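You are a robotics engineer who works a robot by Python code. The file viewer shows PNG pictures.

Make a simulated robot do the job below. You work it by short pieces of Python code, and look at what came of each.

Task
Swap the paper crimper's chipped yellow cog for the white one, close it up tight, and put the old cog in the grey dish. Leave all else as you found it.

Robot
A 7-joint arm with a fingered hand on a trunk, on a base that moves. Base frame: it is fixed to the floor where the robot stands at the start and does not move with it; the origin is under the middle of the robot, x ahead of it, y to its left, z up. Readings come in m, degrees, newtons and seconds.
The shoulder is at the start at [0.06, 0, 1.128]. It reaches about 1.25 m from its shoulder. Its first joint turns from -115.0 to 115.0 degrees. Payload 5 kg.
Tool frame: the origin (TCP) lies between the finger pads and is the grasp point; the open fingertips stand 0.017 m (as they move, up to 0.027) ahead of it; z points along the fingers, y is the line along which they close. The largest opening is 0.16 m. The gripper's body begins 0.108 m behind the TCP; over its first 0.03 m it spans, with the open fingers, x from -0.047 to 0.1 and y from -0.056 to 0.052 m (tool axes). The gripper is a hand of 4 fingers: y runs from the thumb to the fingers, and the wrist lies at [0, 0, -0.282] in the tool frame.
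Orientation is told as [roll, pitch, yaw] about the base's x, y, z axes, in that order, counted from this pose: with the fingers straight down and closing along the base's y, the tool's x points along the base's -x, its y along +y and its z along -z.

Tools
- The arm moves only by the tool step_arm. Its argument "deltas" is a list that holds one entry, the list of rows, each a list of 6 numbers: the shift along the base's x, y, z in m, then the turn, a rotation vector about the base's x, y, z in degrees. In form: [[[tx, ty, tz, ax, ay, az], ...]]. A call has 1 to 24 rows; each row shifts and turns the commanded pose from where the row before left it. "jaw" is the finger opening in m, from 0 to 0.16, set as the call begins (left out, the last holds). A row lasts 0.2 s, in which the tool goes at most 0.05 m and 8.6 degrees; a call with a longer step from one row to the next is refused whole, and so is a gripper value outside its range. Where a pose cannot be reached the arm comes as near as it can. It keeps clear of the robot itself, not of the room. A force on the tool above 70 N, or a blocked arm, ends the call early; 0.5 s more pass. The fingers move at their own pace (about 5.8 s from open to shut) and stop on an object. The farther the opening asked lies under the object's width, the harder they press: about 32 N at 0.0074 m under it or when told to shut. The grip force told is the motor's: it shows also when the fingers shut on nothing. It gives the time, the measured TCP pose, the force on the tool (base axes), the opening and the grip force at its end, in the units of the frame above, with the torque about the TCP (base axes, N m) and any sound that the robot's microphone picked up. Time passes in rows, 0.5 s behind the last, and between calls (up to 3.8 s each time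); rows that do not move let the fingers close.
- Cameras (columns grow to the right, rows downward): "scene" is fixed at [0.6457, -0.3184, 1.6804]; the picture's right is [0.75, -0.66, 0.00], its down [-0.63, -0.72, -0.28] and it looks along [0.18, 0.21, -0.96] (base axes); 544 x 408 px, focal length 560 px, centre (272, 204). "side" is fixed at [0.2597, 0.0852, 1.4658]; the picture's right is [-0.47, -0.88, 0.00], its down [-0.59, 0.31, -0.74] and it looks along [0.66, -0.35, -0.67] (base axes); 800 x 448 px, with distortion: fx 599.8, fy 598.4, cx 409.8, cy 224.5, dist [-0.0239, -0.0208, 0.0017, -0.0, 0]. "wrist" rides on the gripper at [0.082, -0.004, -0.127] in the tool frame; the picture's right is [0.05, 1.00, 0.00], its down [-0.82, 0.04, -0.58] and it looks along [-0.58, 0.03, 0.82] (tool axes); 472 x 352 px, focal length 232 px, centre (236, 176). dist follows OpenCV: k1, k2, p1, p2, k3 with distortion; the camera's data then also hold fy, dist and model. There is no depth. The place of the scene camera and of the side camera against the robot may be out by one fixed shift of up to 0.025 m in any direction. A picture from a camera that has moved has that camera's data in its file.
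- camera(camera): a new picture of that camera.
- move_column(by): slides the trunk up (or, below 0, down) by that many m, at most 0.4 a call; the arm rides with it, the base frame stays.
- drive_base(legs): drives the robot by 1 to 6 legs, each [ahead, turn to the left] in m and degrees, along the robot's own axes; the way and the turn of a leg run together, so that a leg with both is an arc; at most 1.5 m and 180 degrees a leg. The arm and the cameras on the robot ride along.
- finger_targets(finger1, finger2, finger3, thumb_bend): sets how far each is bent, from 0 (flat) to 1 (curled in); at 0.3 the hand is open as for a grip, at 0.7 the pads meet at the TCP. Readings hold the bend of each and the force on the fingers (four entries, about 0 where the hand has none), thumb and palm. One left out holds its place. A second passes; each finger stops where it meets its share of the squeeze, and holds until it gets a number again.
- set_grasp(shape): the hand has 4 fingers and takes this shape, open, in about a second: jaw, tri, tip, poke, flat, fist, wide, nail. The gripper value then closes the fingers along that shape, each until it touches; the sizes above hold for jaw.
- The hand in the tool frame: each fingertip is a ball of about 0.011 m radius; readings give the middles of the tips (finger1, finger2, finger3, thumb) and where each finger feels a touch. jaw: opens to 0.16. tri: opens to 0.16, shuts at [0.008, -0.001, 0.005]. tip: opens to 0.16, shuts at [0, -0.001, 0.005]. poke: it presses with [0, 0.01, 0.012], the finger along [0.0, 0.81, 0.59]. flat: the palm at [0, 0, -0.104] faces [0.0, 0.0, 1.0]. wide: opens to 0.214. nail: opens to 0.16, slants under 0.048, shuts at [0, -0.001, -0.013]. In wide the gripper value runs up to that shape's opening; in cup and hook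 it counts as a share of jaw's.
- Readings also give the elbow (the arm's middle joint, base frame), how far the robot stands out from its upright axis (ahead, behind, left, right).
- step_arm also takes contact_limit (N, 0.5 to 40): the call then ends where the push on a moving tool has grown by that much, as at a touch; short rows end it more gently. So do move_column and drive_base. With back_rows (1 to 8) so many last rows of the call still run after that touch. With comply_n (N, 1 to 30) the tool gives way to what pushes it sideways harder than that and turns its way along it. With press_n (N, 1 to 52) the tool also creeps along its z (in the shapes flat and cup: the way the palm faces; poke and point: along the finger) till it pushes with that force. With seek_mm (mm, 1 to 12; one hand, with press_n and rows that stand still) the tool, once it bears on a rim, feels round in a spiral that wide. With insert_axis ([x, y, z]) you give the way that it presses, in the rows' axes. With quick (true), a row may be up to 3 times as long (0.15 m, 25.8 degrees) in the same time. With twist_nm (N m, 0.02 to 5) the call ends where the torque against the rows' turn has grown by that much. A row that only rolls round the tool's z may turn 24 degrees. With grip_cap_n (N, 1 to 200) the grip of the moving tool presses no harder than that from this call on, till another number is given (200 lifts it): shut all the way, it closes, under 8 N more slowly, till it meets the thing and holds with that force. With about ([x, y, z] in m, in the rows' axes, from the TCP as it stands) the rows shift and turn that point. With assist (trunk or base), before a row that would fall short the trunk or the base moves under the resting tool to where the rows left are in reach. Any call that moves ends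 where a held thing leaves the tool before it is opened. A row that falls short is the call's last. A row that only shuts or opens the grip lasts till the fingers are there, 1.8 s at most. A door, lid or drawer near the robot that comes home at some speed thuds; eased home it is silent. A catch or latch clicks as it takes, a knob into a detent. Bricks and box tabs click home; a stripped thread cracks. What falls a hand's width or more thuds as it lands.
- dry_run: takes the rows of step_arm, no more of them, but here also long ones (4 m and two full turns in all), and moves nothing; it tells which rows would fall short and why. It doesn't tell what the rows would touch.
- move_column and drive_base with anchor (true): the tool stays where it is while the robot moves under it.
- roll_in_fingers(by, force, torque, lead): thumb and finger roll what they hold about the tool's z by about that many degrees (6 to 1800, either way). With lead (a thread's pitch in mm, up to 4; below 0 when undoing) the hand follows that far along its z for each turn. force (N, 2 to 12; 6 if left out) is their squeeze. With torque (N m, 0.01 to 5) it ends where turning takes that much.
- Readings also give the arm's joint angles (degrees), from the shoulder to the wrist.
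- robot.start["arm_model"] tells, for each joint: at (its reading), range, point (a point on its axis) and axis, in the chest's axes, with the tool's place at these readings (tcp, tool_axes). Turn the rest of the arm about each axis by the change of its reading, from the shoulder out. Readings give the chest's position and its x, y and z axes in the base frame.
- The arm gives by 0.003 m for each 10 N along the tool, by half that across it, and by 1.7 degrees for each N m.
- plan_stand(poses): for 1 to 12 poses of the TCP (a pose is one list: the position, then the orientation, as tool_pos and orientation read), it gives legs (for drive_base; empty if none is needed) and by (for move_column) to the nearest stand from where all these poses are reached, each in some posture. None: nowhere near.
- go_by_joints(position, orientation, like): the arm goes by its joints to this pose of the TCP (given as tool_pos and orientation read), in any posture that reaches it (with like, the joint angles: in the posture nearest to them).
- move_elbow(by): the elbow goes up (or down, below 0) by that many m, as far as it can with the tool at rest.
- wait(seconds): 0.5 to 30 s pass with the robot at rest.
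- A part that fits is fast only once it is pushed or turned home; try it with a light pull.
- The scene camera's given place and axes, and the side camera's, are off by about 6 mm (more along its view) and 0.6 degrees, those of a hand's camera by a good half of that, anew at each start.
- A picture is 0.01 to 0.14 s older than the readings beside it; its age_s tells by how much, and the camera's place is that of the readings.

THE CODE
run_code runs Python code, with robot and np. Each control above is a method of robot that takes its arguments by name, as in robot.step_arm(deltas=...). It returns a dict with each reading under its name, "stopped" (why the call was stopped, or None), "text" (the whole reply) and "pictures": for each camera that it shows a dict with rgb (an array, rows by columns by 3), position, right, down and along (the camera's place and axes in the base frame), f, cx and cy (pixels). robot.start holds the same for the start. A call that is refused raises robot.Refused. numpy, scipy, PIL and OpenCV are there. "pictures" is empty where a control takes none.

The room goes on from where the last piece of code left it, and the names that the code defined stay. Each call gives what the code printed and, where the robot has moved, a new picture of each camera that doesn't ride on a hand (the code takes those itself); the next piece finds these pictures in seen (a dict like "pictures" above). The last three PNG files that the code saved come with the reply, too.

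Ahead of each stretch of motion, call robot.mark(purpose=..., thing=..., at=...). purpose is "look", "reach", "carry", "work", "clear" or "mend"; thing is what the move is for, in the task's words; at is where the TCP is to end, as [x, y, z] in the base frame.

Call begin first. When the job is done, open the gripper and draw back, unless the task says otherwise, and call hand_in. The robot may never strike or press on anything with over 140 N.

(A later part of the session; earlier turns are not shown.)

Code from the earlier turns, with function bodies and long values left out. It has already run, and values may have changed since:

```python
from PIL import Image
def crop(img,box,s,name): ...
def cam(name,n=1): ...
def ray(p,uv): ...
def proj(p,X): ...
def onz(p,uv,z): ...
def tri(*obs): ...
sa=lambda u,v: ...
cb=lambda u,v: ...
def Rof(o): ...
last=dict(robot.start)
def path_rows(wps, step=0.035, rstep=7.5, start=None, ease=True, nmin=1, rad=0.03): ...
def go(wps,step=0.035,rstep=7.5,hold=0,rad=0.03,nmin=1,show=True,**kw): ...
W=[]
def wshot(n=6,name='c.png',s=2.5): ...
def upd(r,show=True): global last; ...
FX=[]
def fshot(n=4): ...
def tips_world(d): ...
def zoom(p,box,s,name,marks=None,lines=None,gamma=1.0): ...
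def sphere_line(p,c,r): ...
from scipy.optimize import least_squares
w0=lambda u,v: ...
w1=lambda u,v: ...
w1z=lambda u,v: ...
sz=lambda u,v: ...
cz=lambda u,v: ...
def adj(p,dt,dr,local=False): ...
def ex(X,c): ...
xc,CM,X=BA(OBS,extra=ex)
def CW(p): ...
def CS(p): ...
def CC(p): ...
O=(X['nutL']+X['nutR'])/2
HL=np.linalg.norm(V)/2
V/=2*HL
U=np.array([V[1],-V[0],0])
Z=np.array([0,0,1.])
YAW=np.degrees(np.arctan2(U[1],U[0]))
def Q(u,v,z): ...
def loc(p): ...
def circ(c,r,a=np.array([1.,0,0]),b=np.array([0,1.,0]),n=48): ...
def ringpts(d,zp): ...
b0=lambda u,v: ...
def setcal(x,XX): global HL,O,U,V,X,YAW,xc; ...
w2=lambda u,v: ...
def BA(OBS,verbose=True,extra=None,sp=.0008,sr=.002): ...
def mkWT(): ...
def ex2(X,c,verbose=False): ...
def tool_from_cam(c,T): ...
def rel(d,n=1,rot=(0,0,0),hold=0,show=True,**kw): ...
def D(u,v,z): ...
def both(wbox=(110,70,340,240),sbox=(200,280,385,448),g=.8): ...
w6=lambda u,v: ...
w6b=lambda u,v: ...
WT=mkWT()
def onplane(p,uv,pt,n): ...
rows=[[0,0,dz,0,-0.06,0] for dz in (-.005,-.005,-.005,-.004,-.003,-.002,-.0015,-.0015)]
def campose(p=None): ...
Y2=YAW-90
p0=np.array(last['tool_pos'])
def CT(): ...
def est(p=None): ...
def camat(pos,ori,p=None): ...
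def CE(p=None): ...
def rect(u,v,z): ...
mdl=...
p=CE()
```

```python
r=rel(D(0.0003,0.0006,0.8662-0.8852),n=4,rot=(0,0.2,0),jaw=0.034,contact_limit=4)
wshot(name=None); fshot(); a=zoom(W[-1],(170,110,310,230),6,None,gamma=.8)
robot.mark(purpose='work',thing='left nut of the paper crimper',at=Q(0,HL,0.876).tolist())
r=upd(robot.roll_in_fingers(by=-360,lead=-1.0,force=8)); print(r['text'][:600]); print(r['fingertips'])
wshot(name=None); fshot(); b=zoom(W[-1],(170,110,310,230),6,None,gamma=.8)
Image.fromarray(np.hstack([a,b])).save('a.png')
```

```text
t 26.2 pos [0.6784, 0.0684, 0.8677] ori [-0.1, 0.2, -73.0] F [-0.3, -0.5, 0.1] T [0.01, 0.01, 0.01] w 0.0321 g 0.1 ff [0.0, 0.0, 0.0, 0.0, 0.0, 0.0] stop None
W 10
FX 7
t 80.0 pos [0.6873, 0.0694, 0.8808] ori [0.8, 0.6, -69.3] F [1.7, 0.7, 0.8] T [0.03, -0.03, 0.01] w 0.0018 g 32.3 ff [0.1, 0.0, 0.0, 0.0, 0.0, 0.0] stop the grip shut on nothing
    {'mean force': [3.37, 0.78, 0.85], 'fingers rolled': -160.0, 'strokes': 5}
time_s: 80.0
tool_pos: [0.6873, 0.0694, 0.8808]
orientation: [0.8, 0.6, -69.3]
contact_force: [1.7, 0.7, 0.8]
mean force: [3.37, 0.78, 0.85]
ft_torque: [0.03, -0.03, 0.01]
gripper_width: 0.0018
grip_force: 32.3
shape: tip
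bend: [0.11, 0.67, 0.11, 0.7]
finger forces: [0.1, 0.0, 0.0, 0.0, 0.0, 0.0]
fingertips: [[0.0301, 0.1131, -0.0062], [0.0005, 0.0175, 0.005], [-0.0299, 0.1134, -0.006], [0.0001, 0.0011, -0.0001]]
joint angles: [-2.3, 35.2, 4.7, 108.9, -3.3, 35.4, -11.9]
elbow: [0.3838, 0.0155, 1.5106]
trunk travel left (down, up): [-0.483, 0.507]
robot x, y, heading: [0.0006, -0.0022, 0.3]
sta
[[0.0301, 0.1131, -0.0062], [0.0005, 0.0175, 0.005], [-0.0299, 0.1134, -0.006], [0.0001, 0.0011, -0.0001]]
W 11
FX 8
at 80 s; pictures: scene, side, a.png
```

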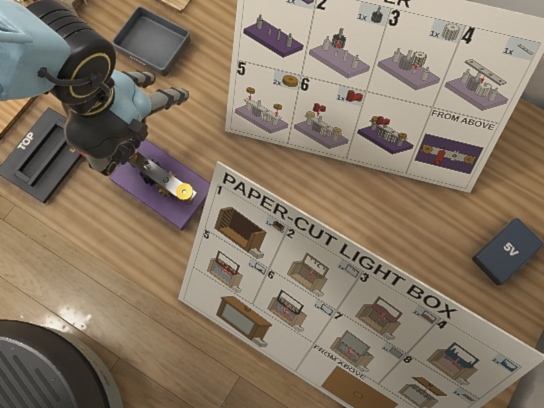

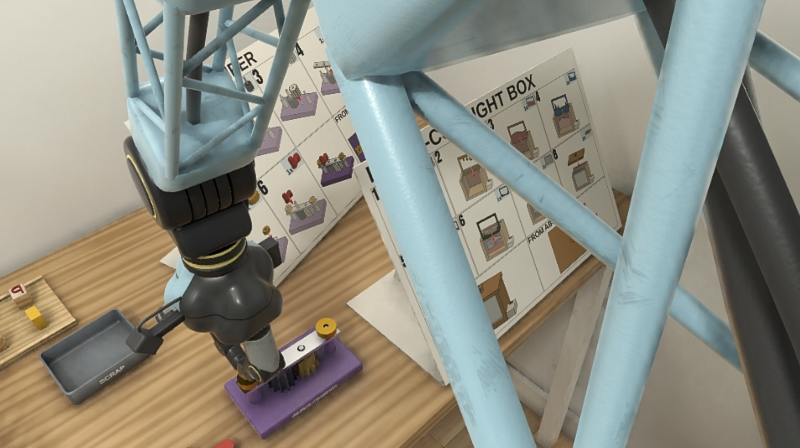

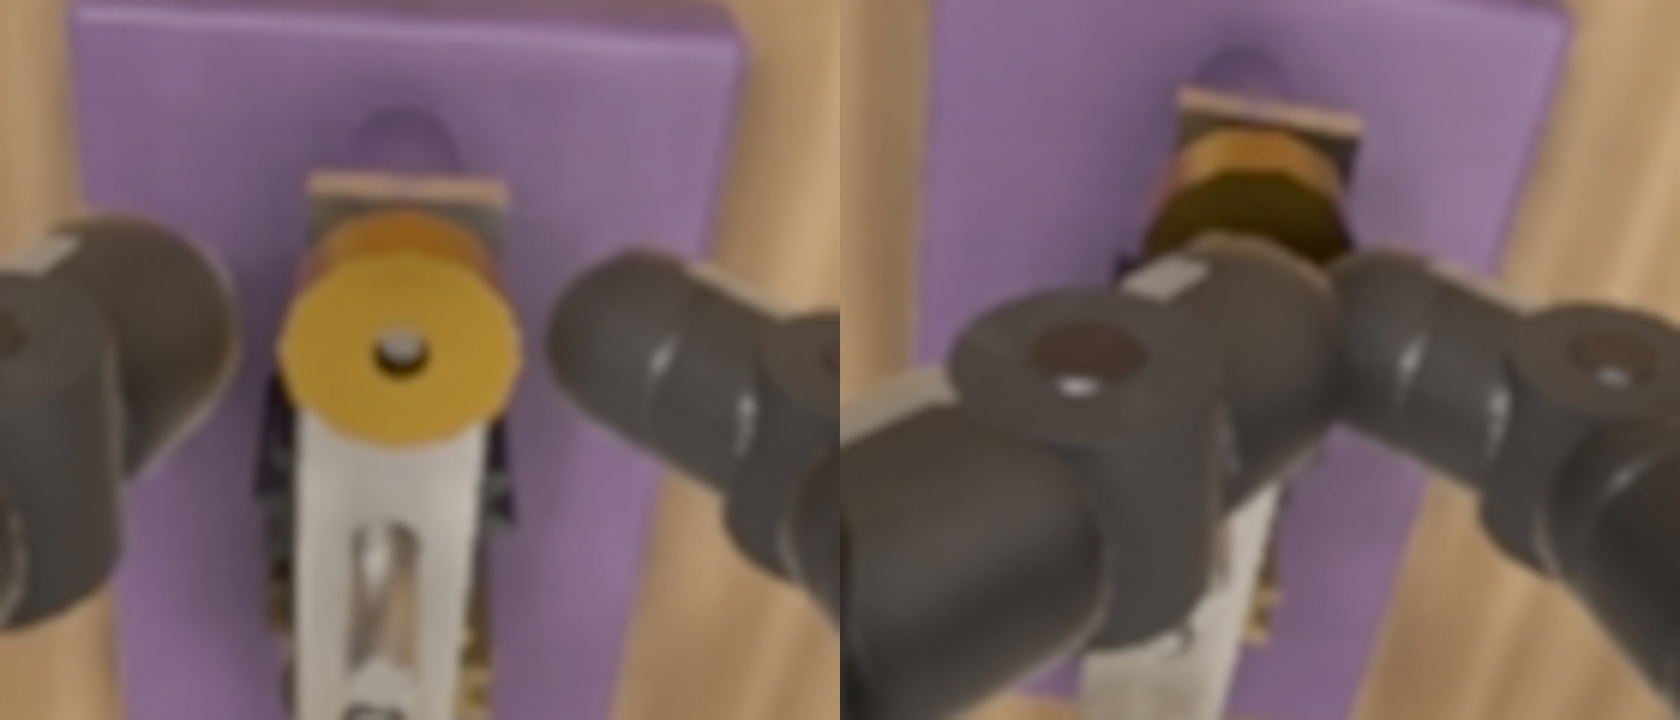

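```python
print(r['text'][600:]); print(est(W[10]),loc(est(W[10])[0])); print(est(),loc(est()[0]))
mdl=[circ(Q(0,HL,.8658),.013),circ(Q(0,HL,.8658),.003),circ(Q(0,-HL,.8658),.013),circ(Q(0,-.0167,.8545),.0045),rect(.044,.074,.8167),rect(.0112,.068,.8545)]
p=CE(W[10]); a=zoom(p,(150,90,330,300),4.5,None,lines=[proj(p,m) for m in mdl],gamma=.8)
p=CE(); b=zoom(p,(150,90,330,300),4.5,None,lines=[proj(p,m) for m in mdl],gamma=.8); Image.fromarray(np.hstack([a,b])).save('a.png')
p=CS(FX[-1]['side']); zoom(p,(210,295,385,448),7,'b.png',lines=[proj(p,m) for m in mdl],gamma=.8)
p=CC(FX[-1]['scene']); zoom(p,(90,120,225,240),8,'c.png',lines=[proj(p,m) for m in mdl],gamma=.8);
```

```text
nds out: [0.822, 0.31, 0.35, 0.35]
chest position: [0.0015, 0.0004, 1.1294]
chest axes: [[1.0, 0.0, -0.0003], [0.0, 1.0, -0.0002], [0.0003, 0.0002, 1.0]]
fingers rolled: -160.0
strokes: 5
stopped: the grip shut on nothing
(array([0.6787, 0.068 , 0.8669]), array([ -0.1054,   0.1985, -72.9701])) [0.0007 0.0555 0.8669]
(array([0.688 , 0.0688, 0.8813]), array([  0.8277,   0.5649, -69.272 ])) [0.0099 0.0536 0.8813]
at 80 s; pictures: a.png, b.png, c.png
```

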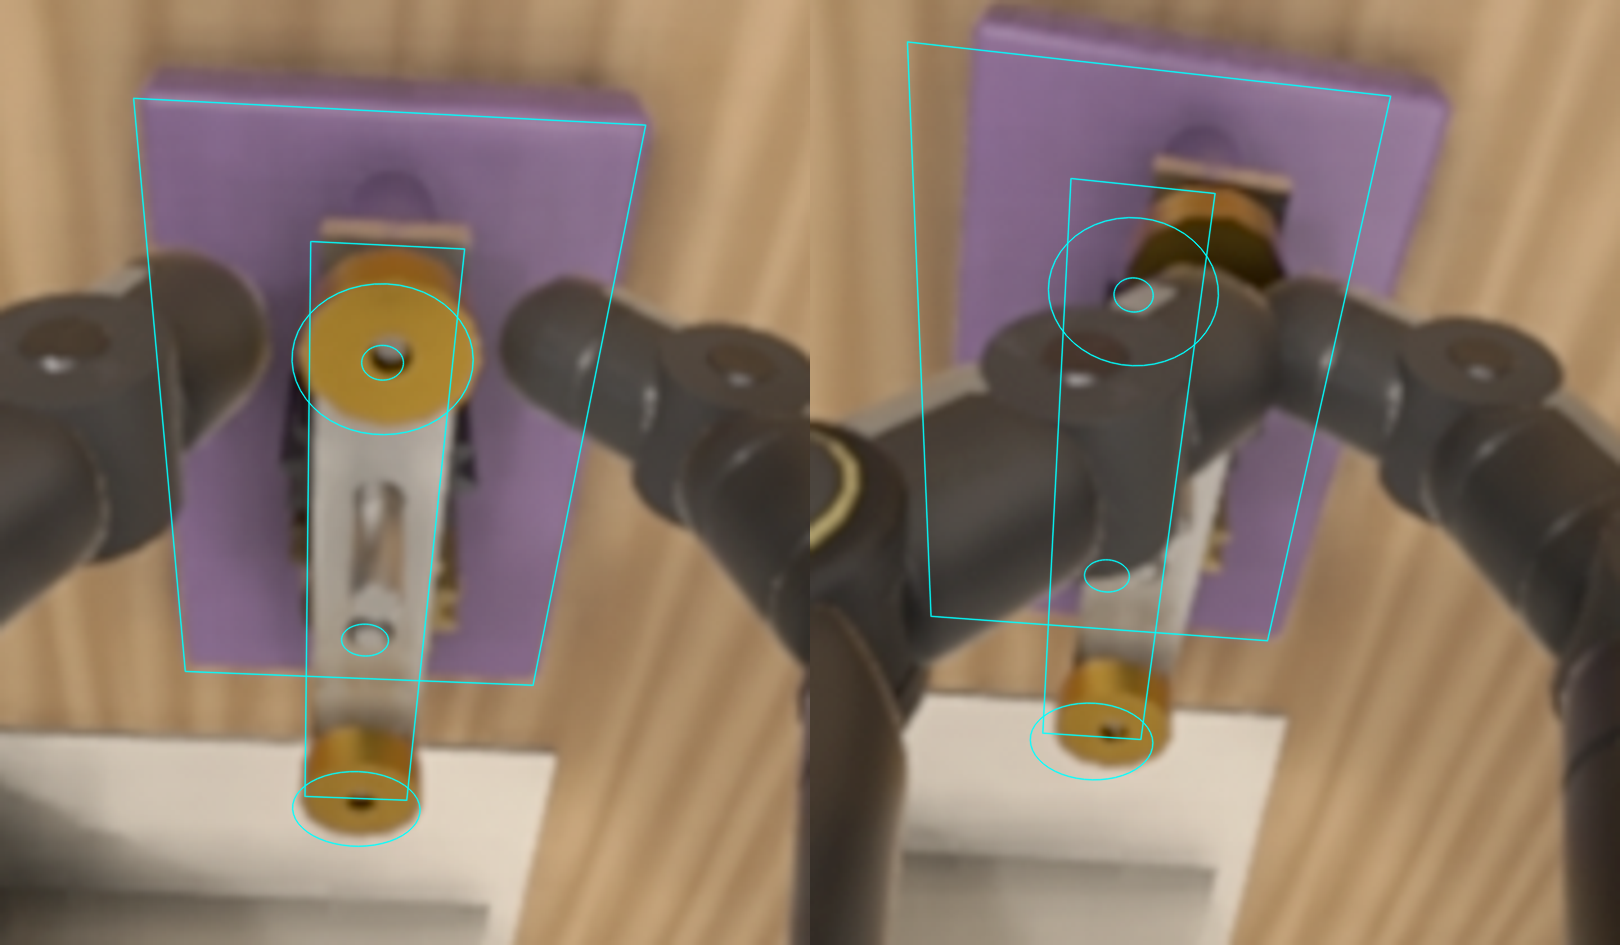

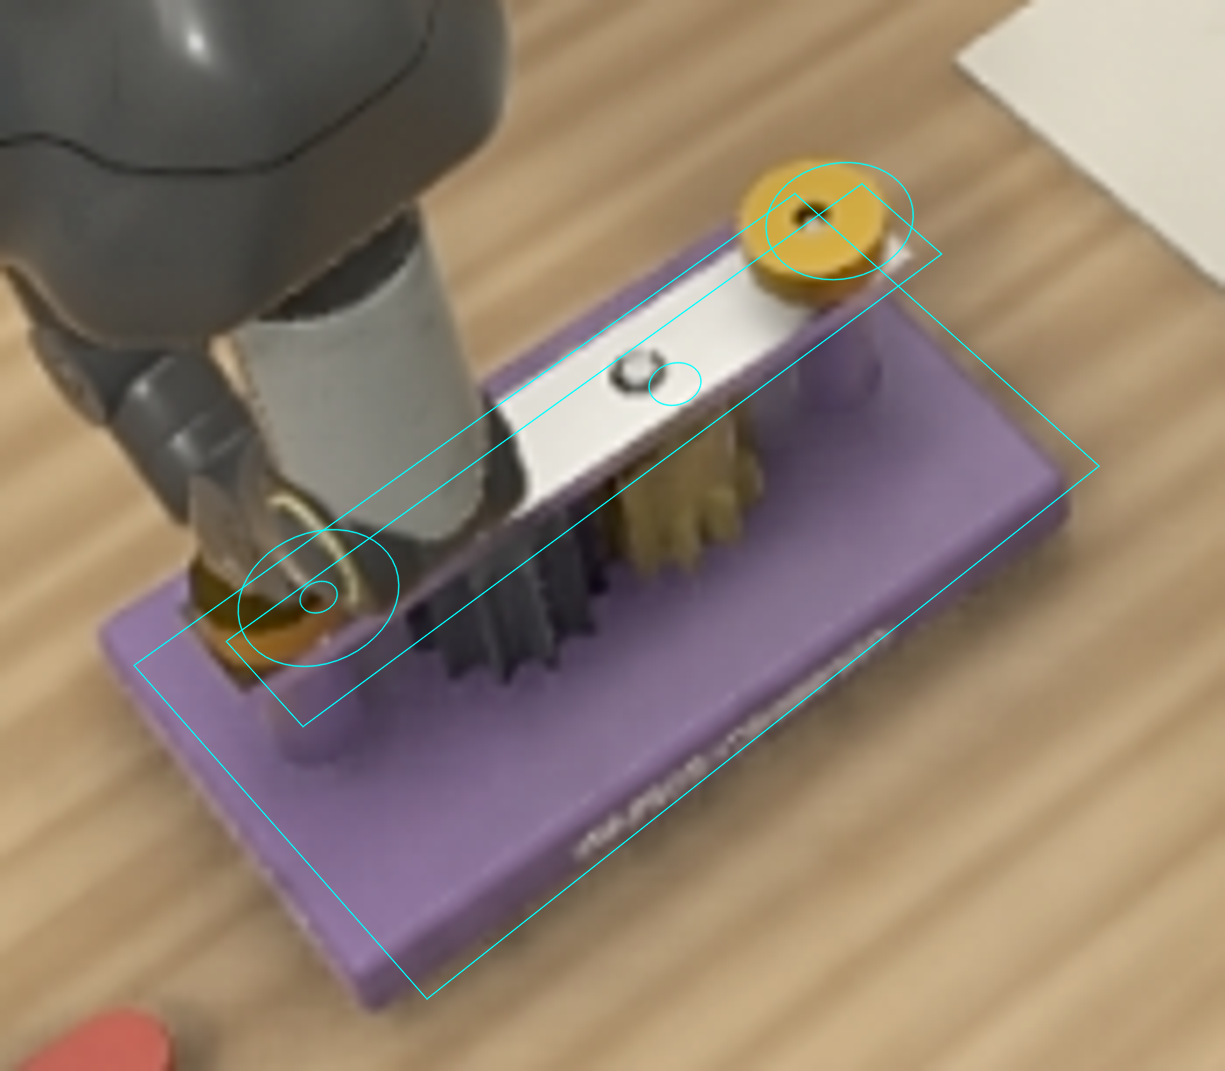

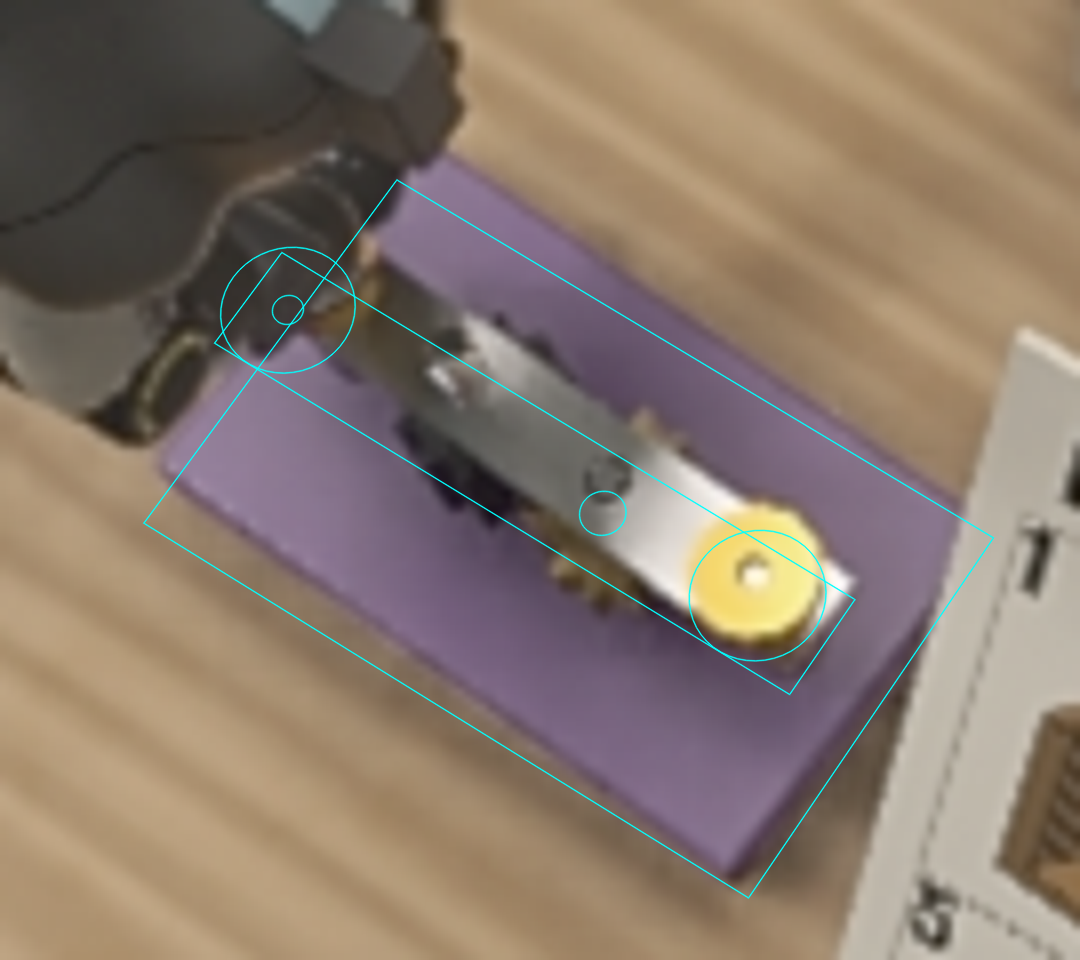

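```python
O0,U0,V0,YAW0=O.copy(),U.copy(),V.copy(),YAW
def Q0(u,v,z): return O0+U0*u+V0*v+Z*z
def loc0(p): p=np.array(p)-O0; return np.array([p@U0,p@V0,p@Z])
def setframe(x,y,yaw):
    global O,U,V,YAW
    O=np.array([x,y,0.]); YAW=float(yaw); a=np.radians(yaw); U=np.array([np.cos(a),np.sin(a),0]); V=np.array([-np.sin(a),np.cos(a),0])
def fitframe(obs):
    def res(x):
        setframe(*x); return np.concatenate([proj(p,Q(*q))-uv for p,q,uv in obs])
    s=least_squares(res,[O[0],O[1],YAW],x_scale=[1e-3,1e-3,1]); print(s.x,np.round(res(s.x),1))
ps=CS(FX[-1]['side']); pc=CC(FX[-1]['scene']); s_=lambda u,v:(210+u/7,295+v/7); c_=lambda u,v:(90+u/8,120+v/8)
fitframe([(ps,(0,-HL,.8658),s_(812,217)),(ps,(0,-.0167,.855),s_(638,370)),(ps,(-.044,.074,.8167),s_(368,978)),(ps,(.044,.074,.8167),s_(94,630)),(ps,(-.044,-.074,.8167),s_(1070,480)),(pc,(0,-HL,.8658),c_(755,571)),(pc,(-.044,.074,.8167),c_(157,463)),(pc,(-.044,-.074,.8167),c_(730,870))])
robot.mark(purpose='mend',thing='left nut of the paper crimper',at=Q(0,HL,0.865).tolist())
p0=np.array(last['tool_pos'])
r=go([(p0+Z*0.004,None),(Q(0,HL,0.888),[0,0,YAW-90-52])],rad=0.002,jaw=0.034)
wshot(name=None); fshot(); print(est(),loc(est()[0]),r['fingertips'])
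def MDL(): return [circ(Q(0,HL,.8658),.013),circ(Q(0,HL,.8658),.003),circ(Q(0,-HL,.8658),.013),circ(Q(0,-.0167,.8545),.0045),rect(.044,.074,.8167),rect(.0112,.068,.8545)]
def over(mdl,wbox=(130,70,360,300),sbox=(210,295,385,448),cbox=(90,120,225,240),g=.8):
    if wbox: p=CE(); zoom(p,wbox,min(1200/(wbox[2]-wbox[0]),1000/(wbox[3]-wbox[1])),'a.png',lines=[proj(p,m) for m in mdl],gamma=g)
    if sbox: p=CS(FX[-1]['side']); zoom(p,sbox,6,'b.png',lines=[proj(p,m) for m in mdl],gamma=g)
    if cbox: p=CC(FX[-1]['scene']); zoom(p,cbox,7,'c.png',lines=[proj(p,m) for m in mdl],gamma=g)
over(MDL())
```

```text
[ 0.6999  0.0196 14.037 ] [ 0.1  0.2  0.3  0.5 -0.9 -0.2  0.6 -0.  -0.6 -0.7 -0.   0.  -0.4  0.5  0.4  0.2]
t 82.5 pos [0.6855, 0.0726, 0.8898] ori [0.1, -0.1, -127.7] F [-0.7, -0.7, 0.2] T [-0.02, -0.01, -0.03] w 0.0349 g 0.0 ff [0.0, 0.0, 0.1, 0.1, 0.0, 0.0] stop None
W 12
FX 9
(array([0.6853, 0.072 , 0.8891]), array([   0.1198,   -0.0952, -127.7366])) [-0.0014  0.0543  0.8891] [[0.0295, 0.1229, -0.012], [0.0003, 0.0282, 0.0057], [-0.03, 0.124, -0.0141], [0.0001, -0.03, 0.0032]]
at 83 s; pictures: scene, side, a.png, b.png, c.png
```

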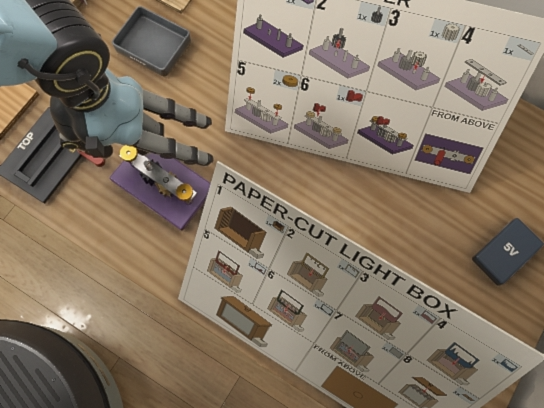

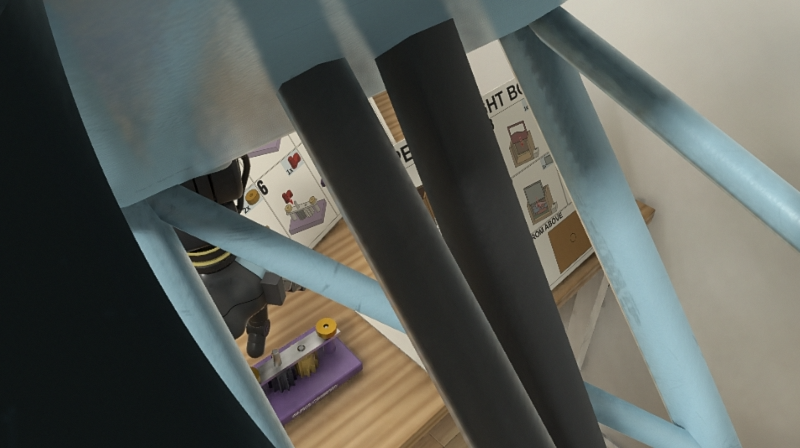

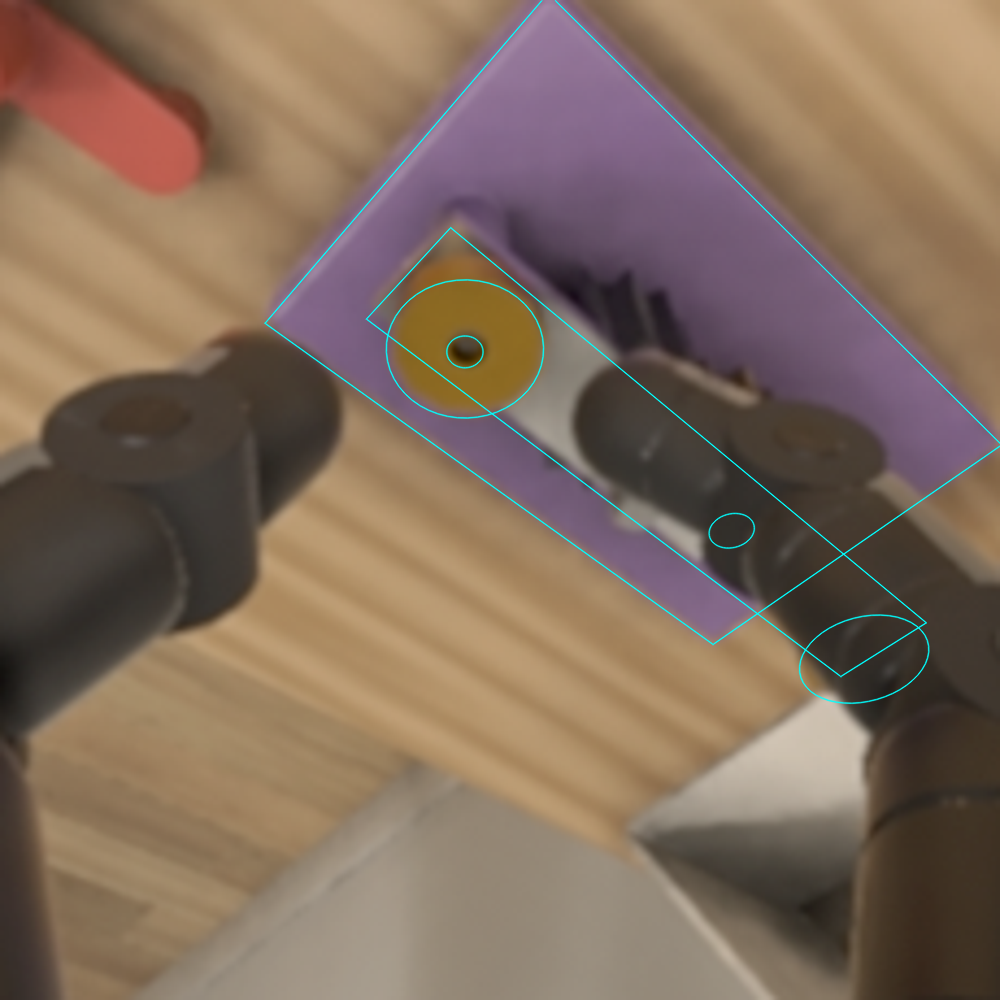

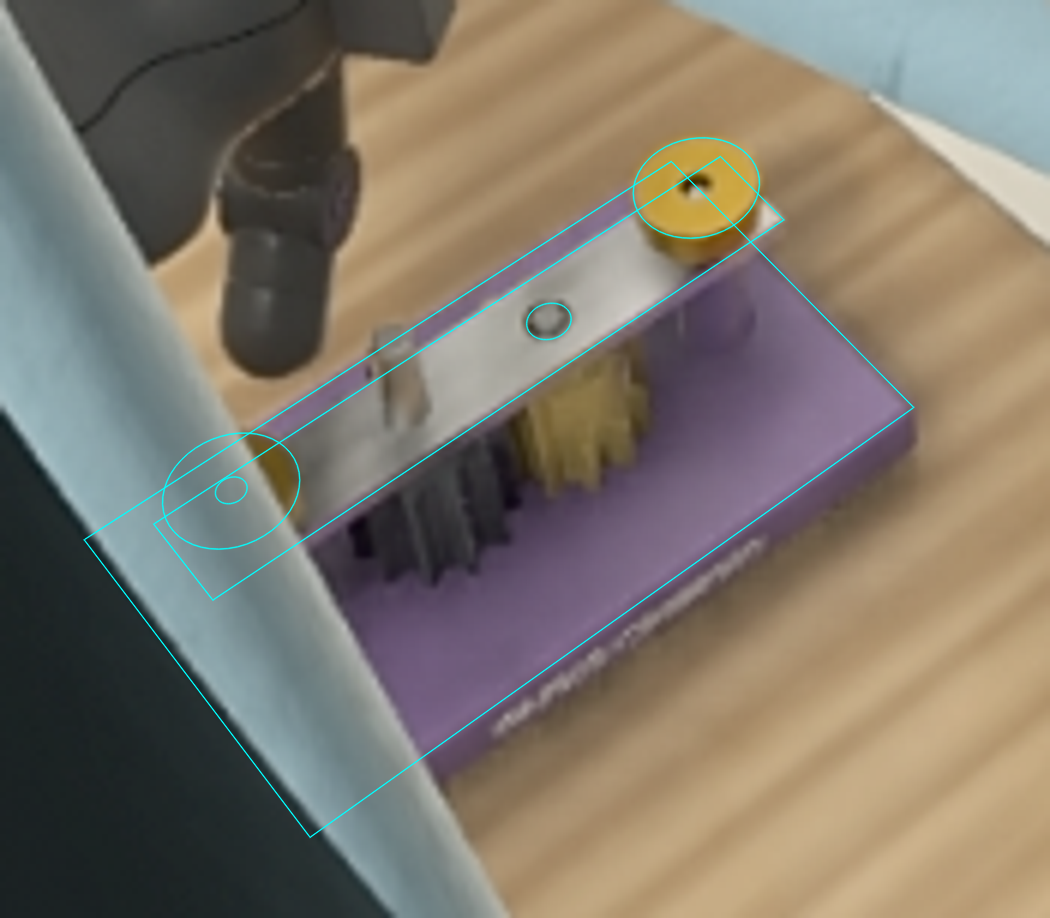

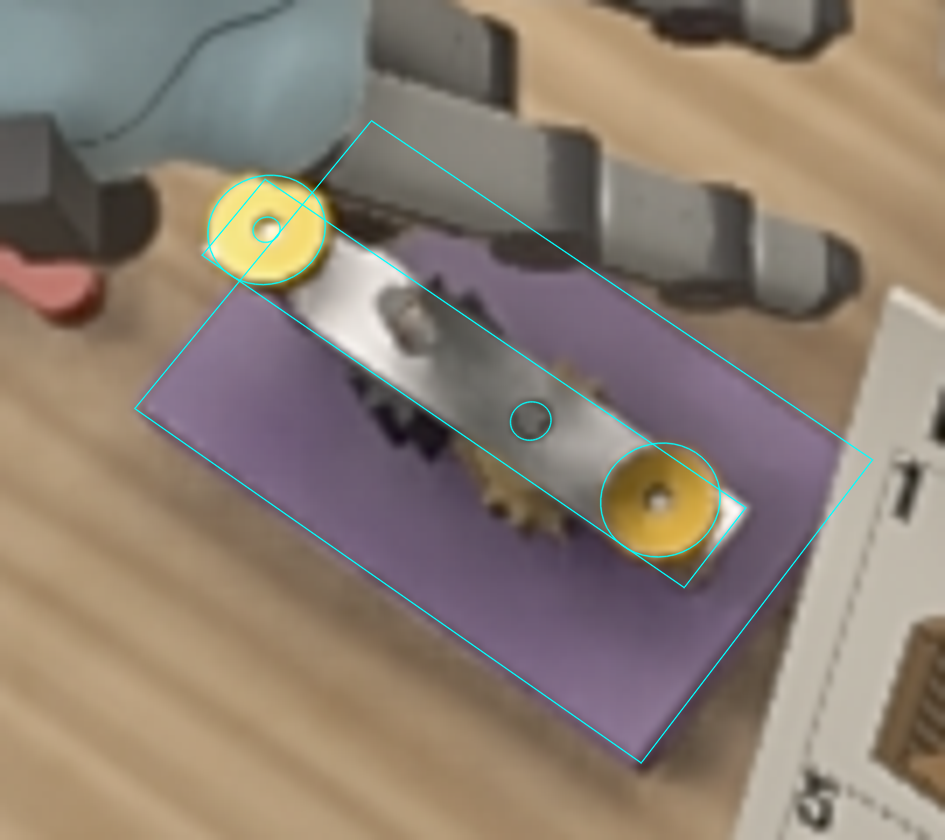

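```python
r=rel(D(0.0014,0.0007,0.8648-0.8891),n=5,contact_limit=4)
r=rel([0,0,0],jaw=0.0,grip_cap_n=12)
wshot(name=None); print(loc(est()[0]),r['fingertips']); a=zoom(W[-1],(170,100,310,220),6,None,gamma=.8)
robot.mark(purpose='work',thing='left nut of the paper crimper',at=Q(0,HL,0.876).tolist())
r=rel([0,0,0],n=3,rot=(0,0,18),twist_nm=0.6)
wshot(name=None); fshot(); print(loc(est()[0]),r['fingertips']); b=zoom(W[-1],(170,100,310,220),6,None,gamma=.8)
over(MDL(),wbox=None,sbox=None); Image.fromarray(np.hstack([a,b])).save('a.png')
```

```text
t 84.2 pos [0.6859, 0.0727, 0.8727] ori [0.2, -0.1, -127.6] F [0.0, -0.5, 1.9] T [-0.02, -0.04, 0.0] w 0.0354 g 0.0 ff [0.1, 1.8, 0.0, 0.0, 0.0, 0.0] stop stopped in row 5: the force on the tool changed by as much as was asked; the commanded pose now lies on the row's line, as far along as the tool got
    {'touch': [None, [-0.0051, 0.0267, 0.0179], None, None], 'stopped in row 5': "the force on the tool changed by as much as was asked; the commanded pose now lies on the row's line, as far along as the tool got"}
t 85.8 pos [0.6856, 0.0731, 0.8727] ori [0.1, -0.1, -127.7] F [1.7, -2.6, 0.3] T [-0.03, 0.01, -0.01] w 0.0222 g 11.9 ff [0.0, 11.0, 0.1, 0.0, 8.7, 0.0] stop None
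    {'mean force': [0.75, -0.55, 0.91], 'touch': [None, [0.0001, 0.0129, 0.0058], None, [-0.0006, -0.0124, 0.006]]}
W 13
[-0.0008  0.0546  0.8722] [[0.0303, 0.1113, -0.0027], [-0.0005, 0.0217, 0.0066], [-0.0298, 0.1094, -0.0026], [0.0, -0.0214, 0.0031]]
t 87.0 pos [0.6861, 0.0732, 0.8726] ori [0.1, -0.3, -109.7] F [1.8, -4.7, 0.2] T [-0.02, 0.0, 0.03] w 0.0225 g 12.0 ff [0.0, 11.4, 0.0, 0.0, 9.0, 0.0] stop None
    {'touch': [None, [0.0003, 0.0131, 0.006], None, [-0.0016, -0.0122, 0.0057]]}
W 14
FX 10
[-0.0004  0.0542  0.8724] [[0.0309, 0.1049, 0.0004], [-0.0005, 0.0217, 0.0066], [-0.03, 0.0944, 0.0056], [0.0, -0.0214, 0.0031]]
at 87 s; pictures: scene, side, c.png, a.png
```

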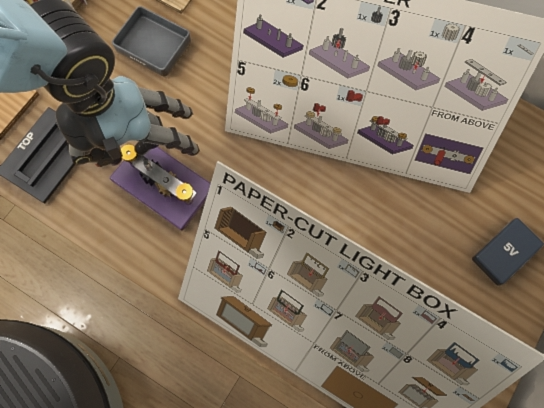

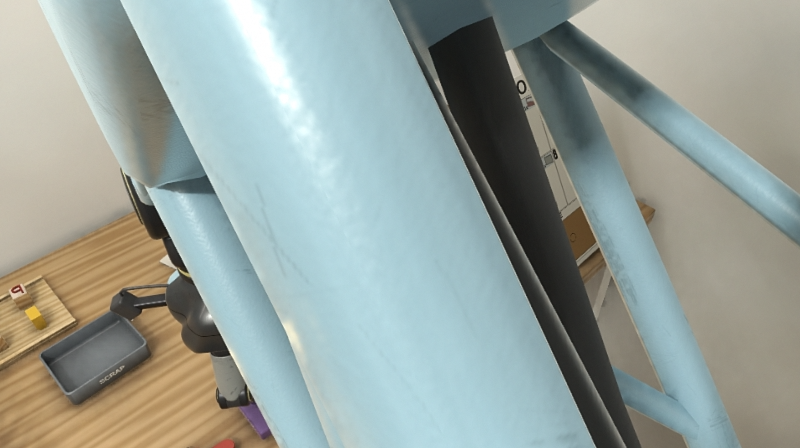

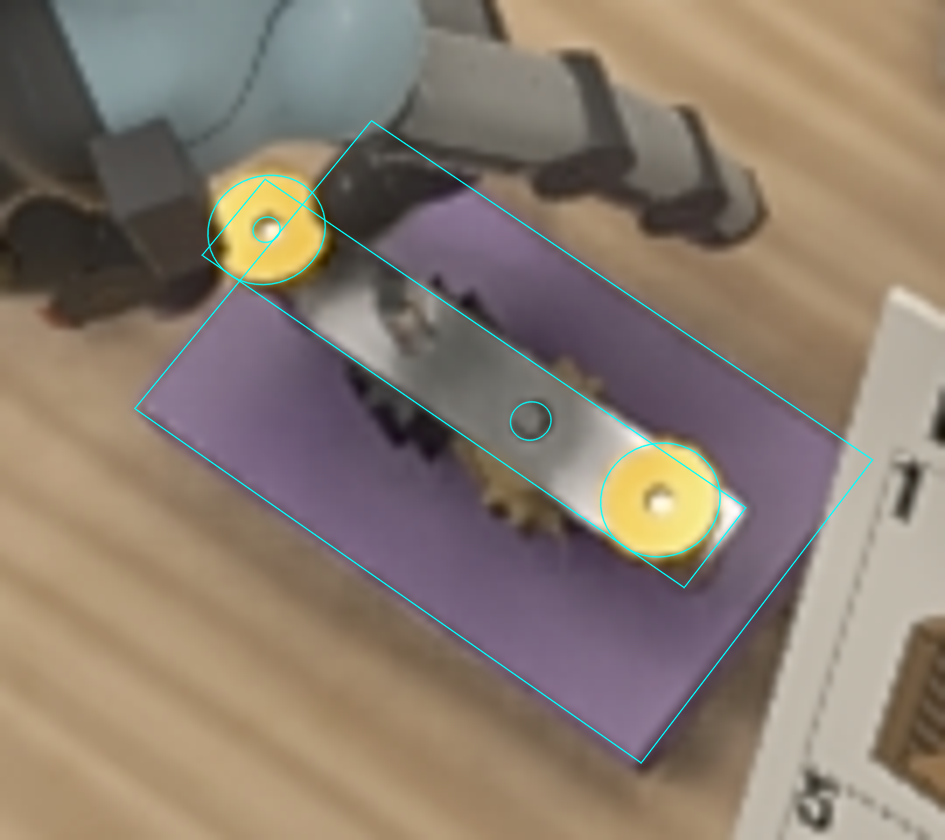

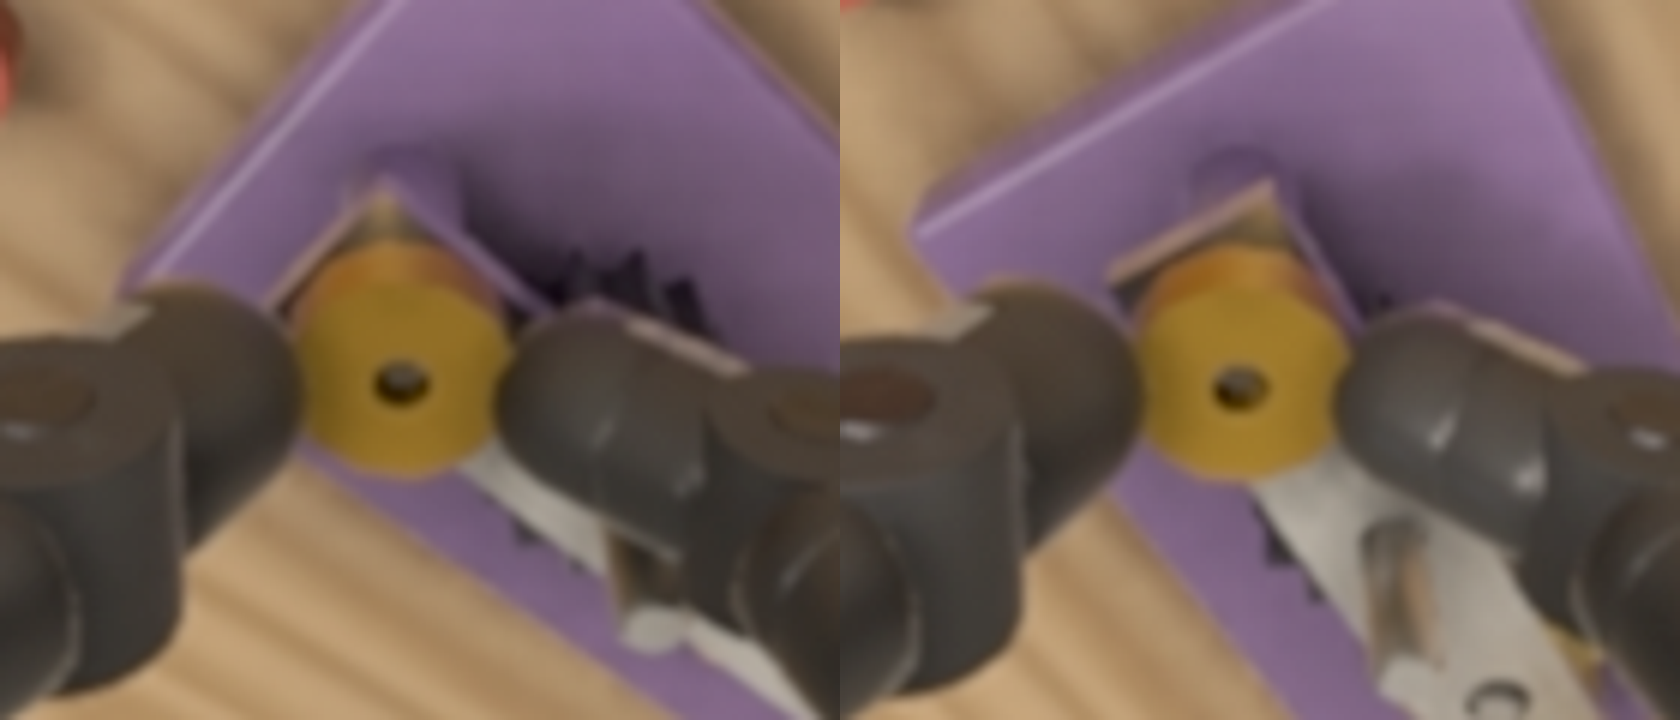

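```python
def turn(deg,d=(0,0,0),rate=20,show=True,**kw):
    n=max(1,int(np.ceil(abs(deg)/rate)))
    w=np.ones(n) if n<3 else np.r_[.5,np.ones(n-1),.5]; w/=w.sum()
    d=np.array(d,float)
    rows=[[0,0,0,0,0,float(deg*x)] for x in w]
    if np.any(d):
        a=float(np.clip(rows[0][5],-8,8)); rest=(deg-a)/(deg-rows[0][5]) if len(rows)>1 else 0
        rows=[[*d.tolist(),0,0,a]]+[[0,0,0,0,0,q[5]*rest] for q in rows[1:]]
    return upd(robot.step_arm(deltas=[rows],**kw),show)
r=turn(86,d=(0.0002,-0.0005,0.0003),rate=18,twist_nm=0.5)
wshot(name=None); fshot(); print(loc(est()[0]),r['fingertips'])
over(MDL(),wbox=(170,100,310,220),sbox=None)
```

```text
t 88.7 pos [0.689, 0.0732, 0.8734] ori [0.0, -0.2, -23.7] F [3.0, -3.0, -0.1] T [-0.06, 0.0, -0.01] w 0.0222 g 12.7 ff [0.0, 9.4, 0.0, 0.0, 10.6, 0.0] stop None
    {'touch': [None, [0.0002, 0.0128, 0.0058], None, [-0.0006, -0.0129, 0.0058]]}
W 15
FX 11
[0.0023 0.0544 0.8737] [[0.0305, 0.0936, 0.0045], [0.0004, 0.02, 0.006], [-0.03, 0.0944, 0.0056], [0.0, -0.0214, 0.0031]]
at 89 s; pictures: scene, side, a.png, c.png
```

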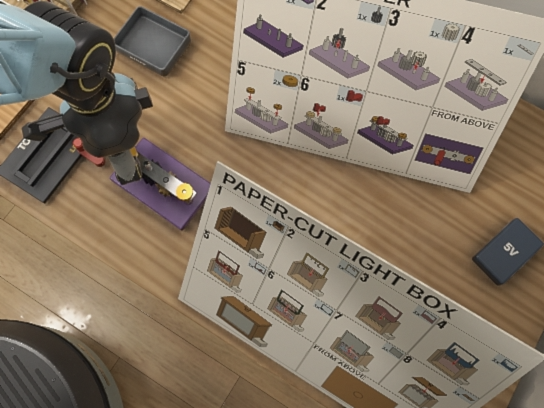

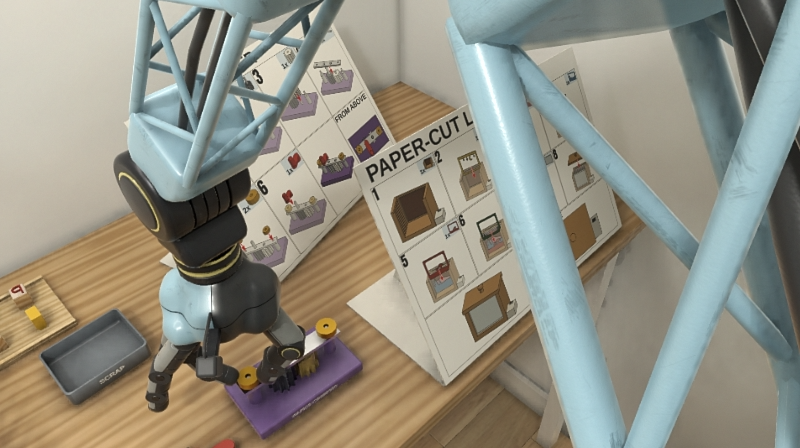

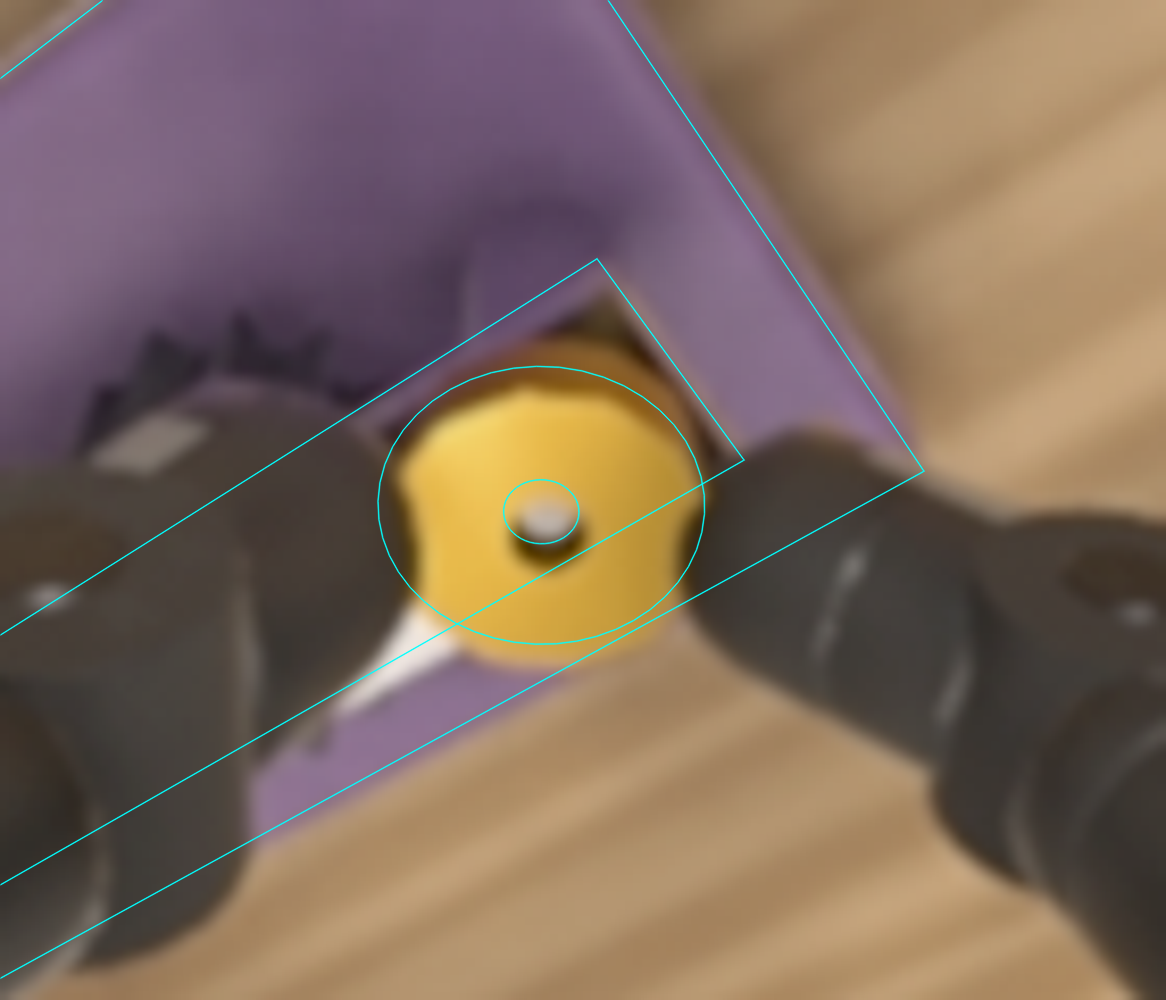

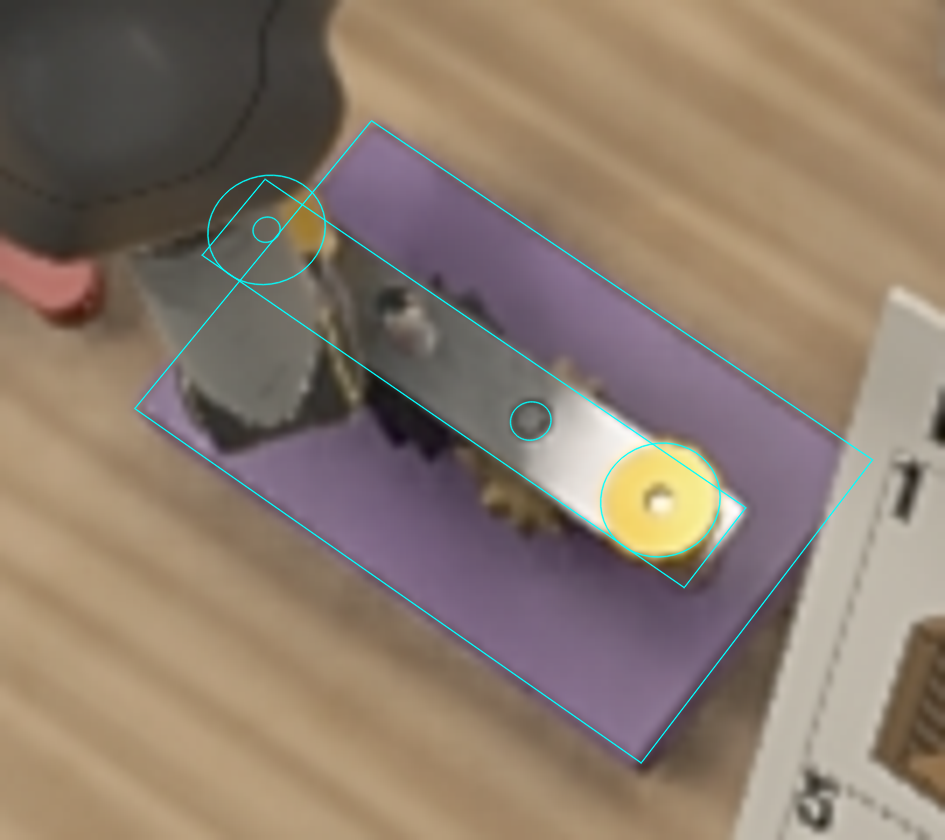

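```python
def turnrows(deg,d=(0,0,0),rate=21):
    d=np.array(d,float); s=np.sign(deg); a=abs(deg)
    if a<=16: return [[*(d/2).tolist(),0,0,deg/2]]*2
    n=int(np.ceil((a-16)/rate))
    return [[*(d/2).tolist(),0,0,8*s]]+[[0,0,0,0,0,s*(a-16)/n]]*n+[[*(d/2).tolist(),0,0,8*s]]
def brief(r,tag=''):
    print(tag,'t',r['time_s'],'p',r['tool_pos'],'yaw',r['orientation'][2],'F',r['contact_force'],'Tz',r['ft_torque'][2],'w',r['gripper_width'],'ff',r['finger forces'][1],r['finger forces'][4],'idle',r['finger forces'][0],r['finger forces'][2],'tch',[t for t in r.get('touch',[]) if t],r.get('heard',''),r['stopped'] or '')
def back(deg,d=(0,0,0),jaw=0.033):
    r=upd(robot.step_arm(deltas=[[[0]*6]+turnrows(deg,d,23)],jaw=jaw),False); brief(r,'back'); return r
def fwd(deg,d=(0,0,0),cap=10,tw=0.4,rate=21):
    r=upd(robot.step_arm(deltas=[[[0]*6]+turnrows(deg,d,rate)],jaw=0.0,grip_cap_n=cap,twist_nm=tw),False); brief(r,'turn'); return r
corr=np.array([0.0005,-0.0005,0]); ims=[]
i0=len(FX)-1
for k in range(3):
    r=back(-104,corr)
    if r['stopped']: break
    r=fwd(104,(0,0,0.0003))
    wshot(3,name=None); fshot(3); ims.append(zoom(W[-1],(190,120,280,200),6,None))
    F=np.array(r['contact_force']); corr=np.r_[F[:2]*0.0001,0]
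    if r['stopped']: break
Image.fromarray(np.vstack([np.hstack(ims),np.hstack([zoom(d['side'],(225,355,270,400),12,None) for d in FX[-len(ims):]])])).save('a.png')
```

```text
back t 91.3 p [0.6862, 0.0724, 0.8722] yaw -128.2 F [0.1, -0.4, 0.7] Tz 0.03 w 0.0337 ff 0.0 0.0 idle 0.0 0.0 tch []  
turn t 94.1 p [0.6882, 0.0749, 0.8734] yaw -23.8 F [2.8, 0.8, 0.0] Tz -0.06 w 0.021 ff 8.7 7.5 idle 0.0 0.0 tch [[-0.001, 0.0136, 0.0063], [0.0014, -0.0119, 0.006]]  
W 16
FX 12
back t 96.8 p [0.6884, 0.0738, 0.8728] yaw -128.0 F [-0.5, -0.9, 0.2] Tz 0.01 w 0.0329 ff 0.0 0.1 idle 0.0 0.0 tch []  
turn t 99.7 p [0.6867, 0.075, 0.8732] yaw -23.5 F [1.0, 2.9, 0.1] Tz -0.03 w 0.0213 ff 10.7 7.8 idle 0.0 0.0 tch [[0.0, 0.0127, 0.0057], [-0.0014, -0.0126, 0.0061]]  
W 17
FX 13
back t 102.3 p [0.6866, 0.075, 0.8731] yaw -128.4 F [0.0, 0.5, 0.6] Tz 0.03 w 0.0331 ff 0.1 0.1 idle 0.1 0.0 tch []  
turn t 105.2 p [0.688, 0.0731, 0.8723] yaw -23.5 F [-0.3, 3.8, -0.4] Tz 0.01 w 0.0217 ff 10.1 7.0 idle 0.0 0.0 tch [[0.0002, 0.0127, 0.0054], [0.0002, -0.0124, 0.0058]]  
W 18
FX 14
at 105 s; pictures: scene, side, a.png
```

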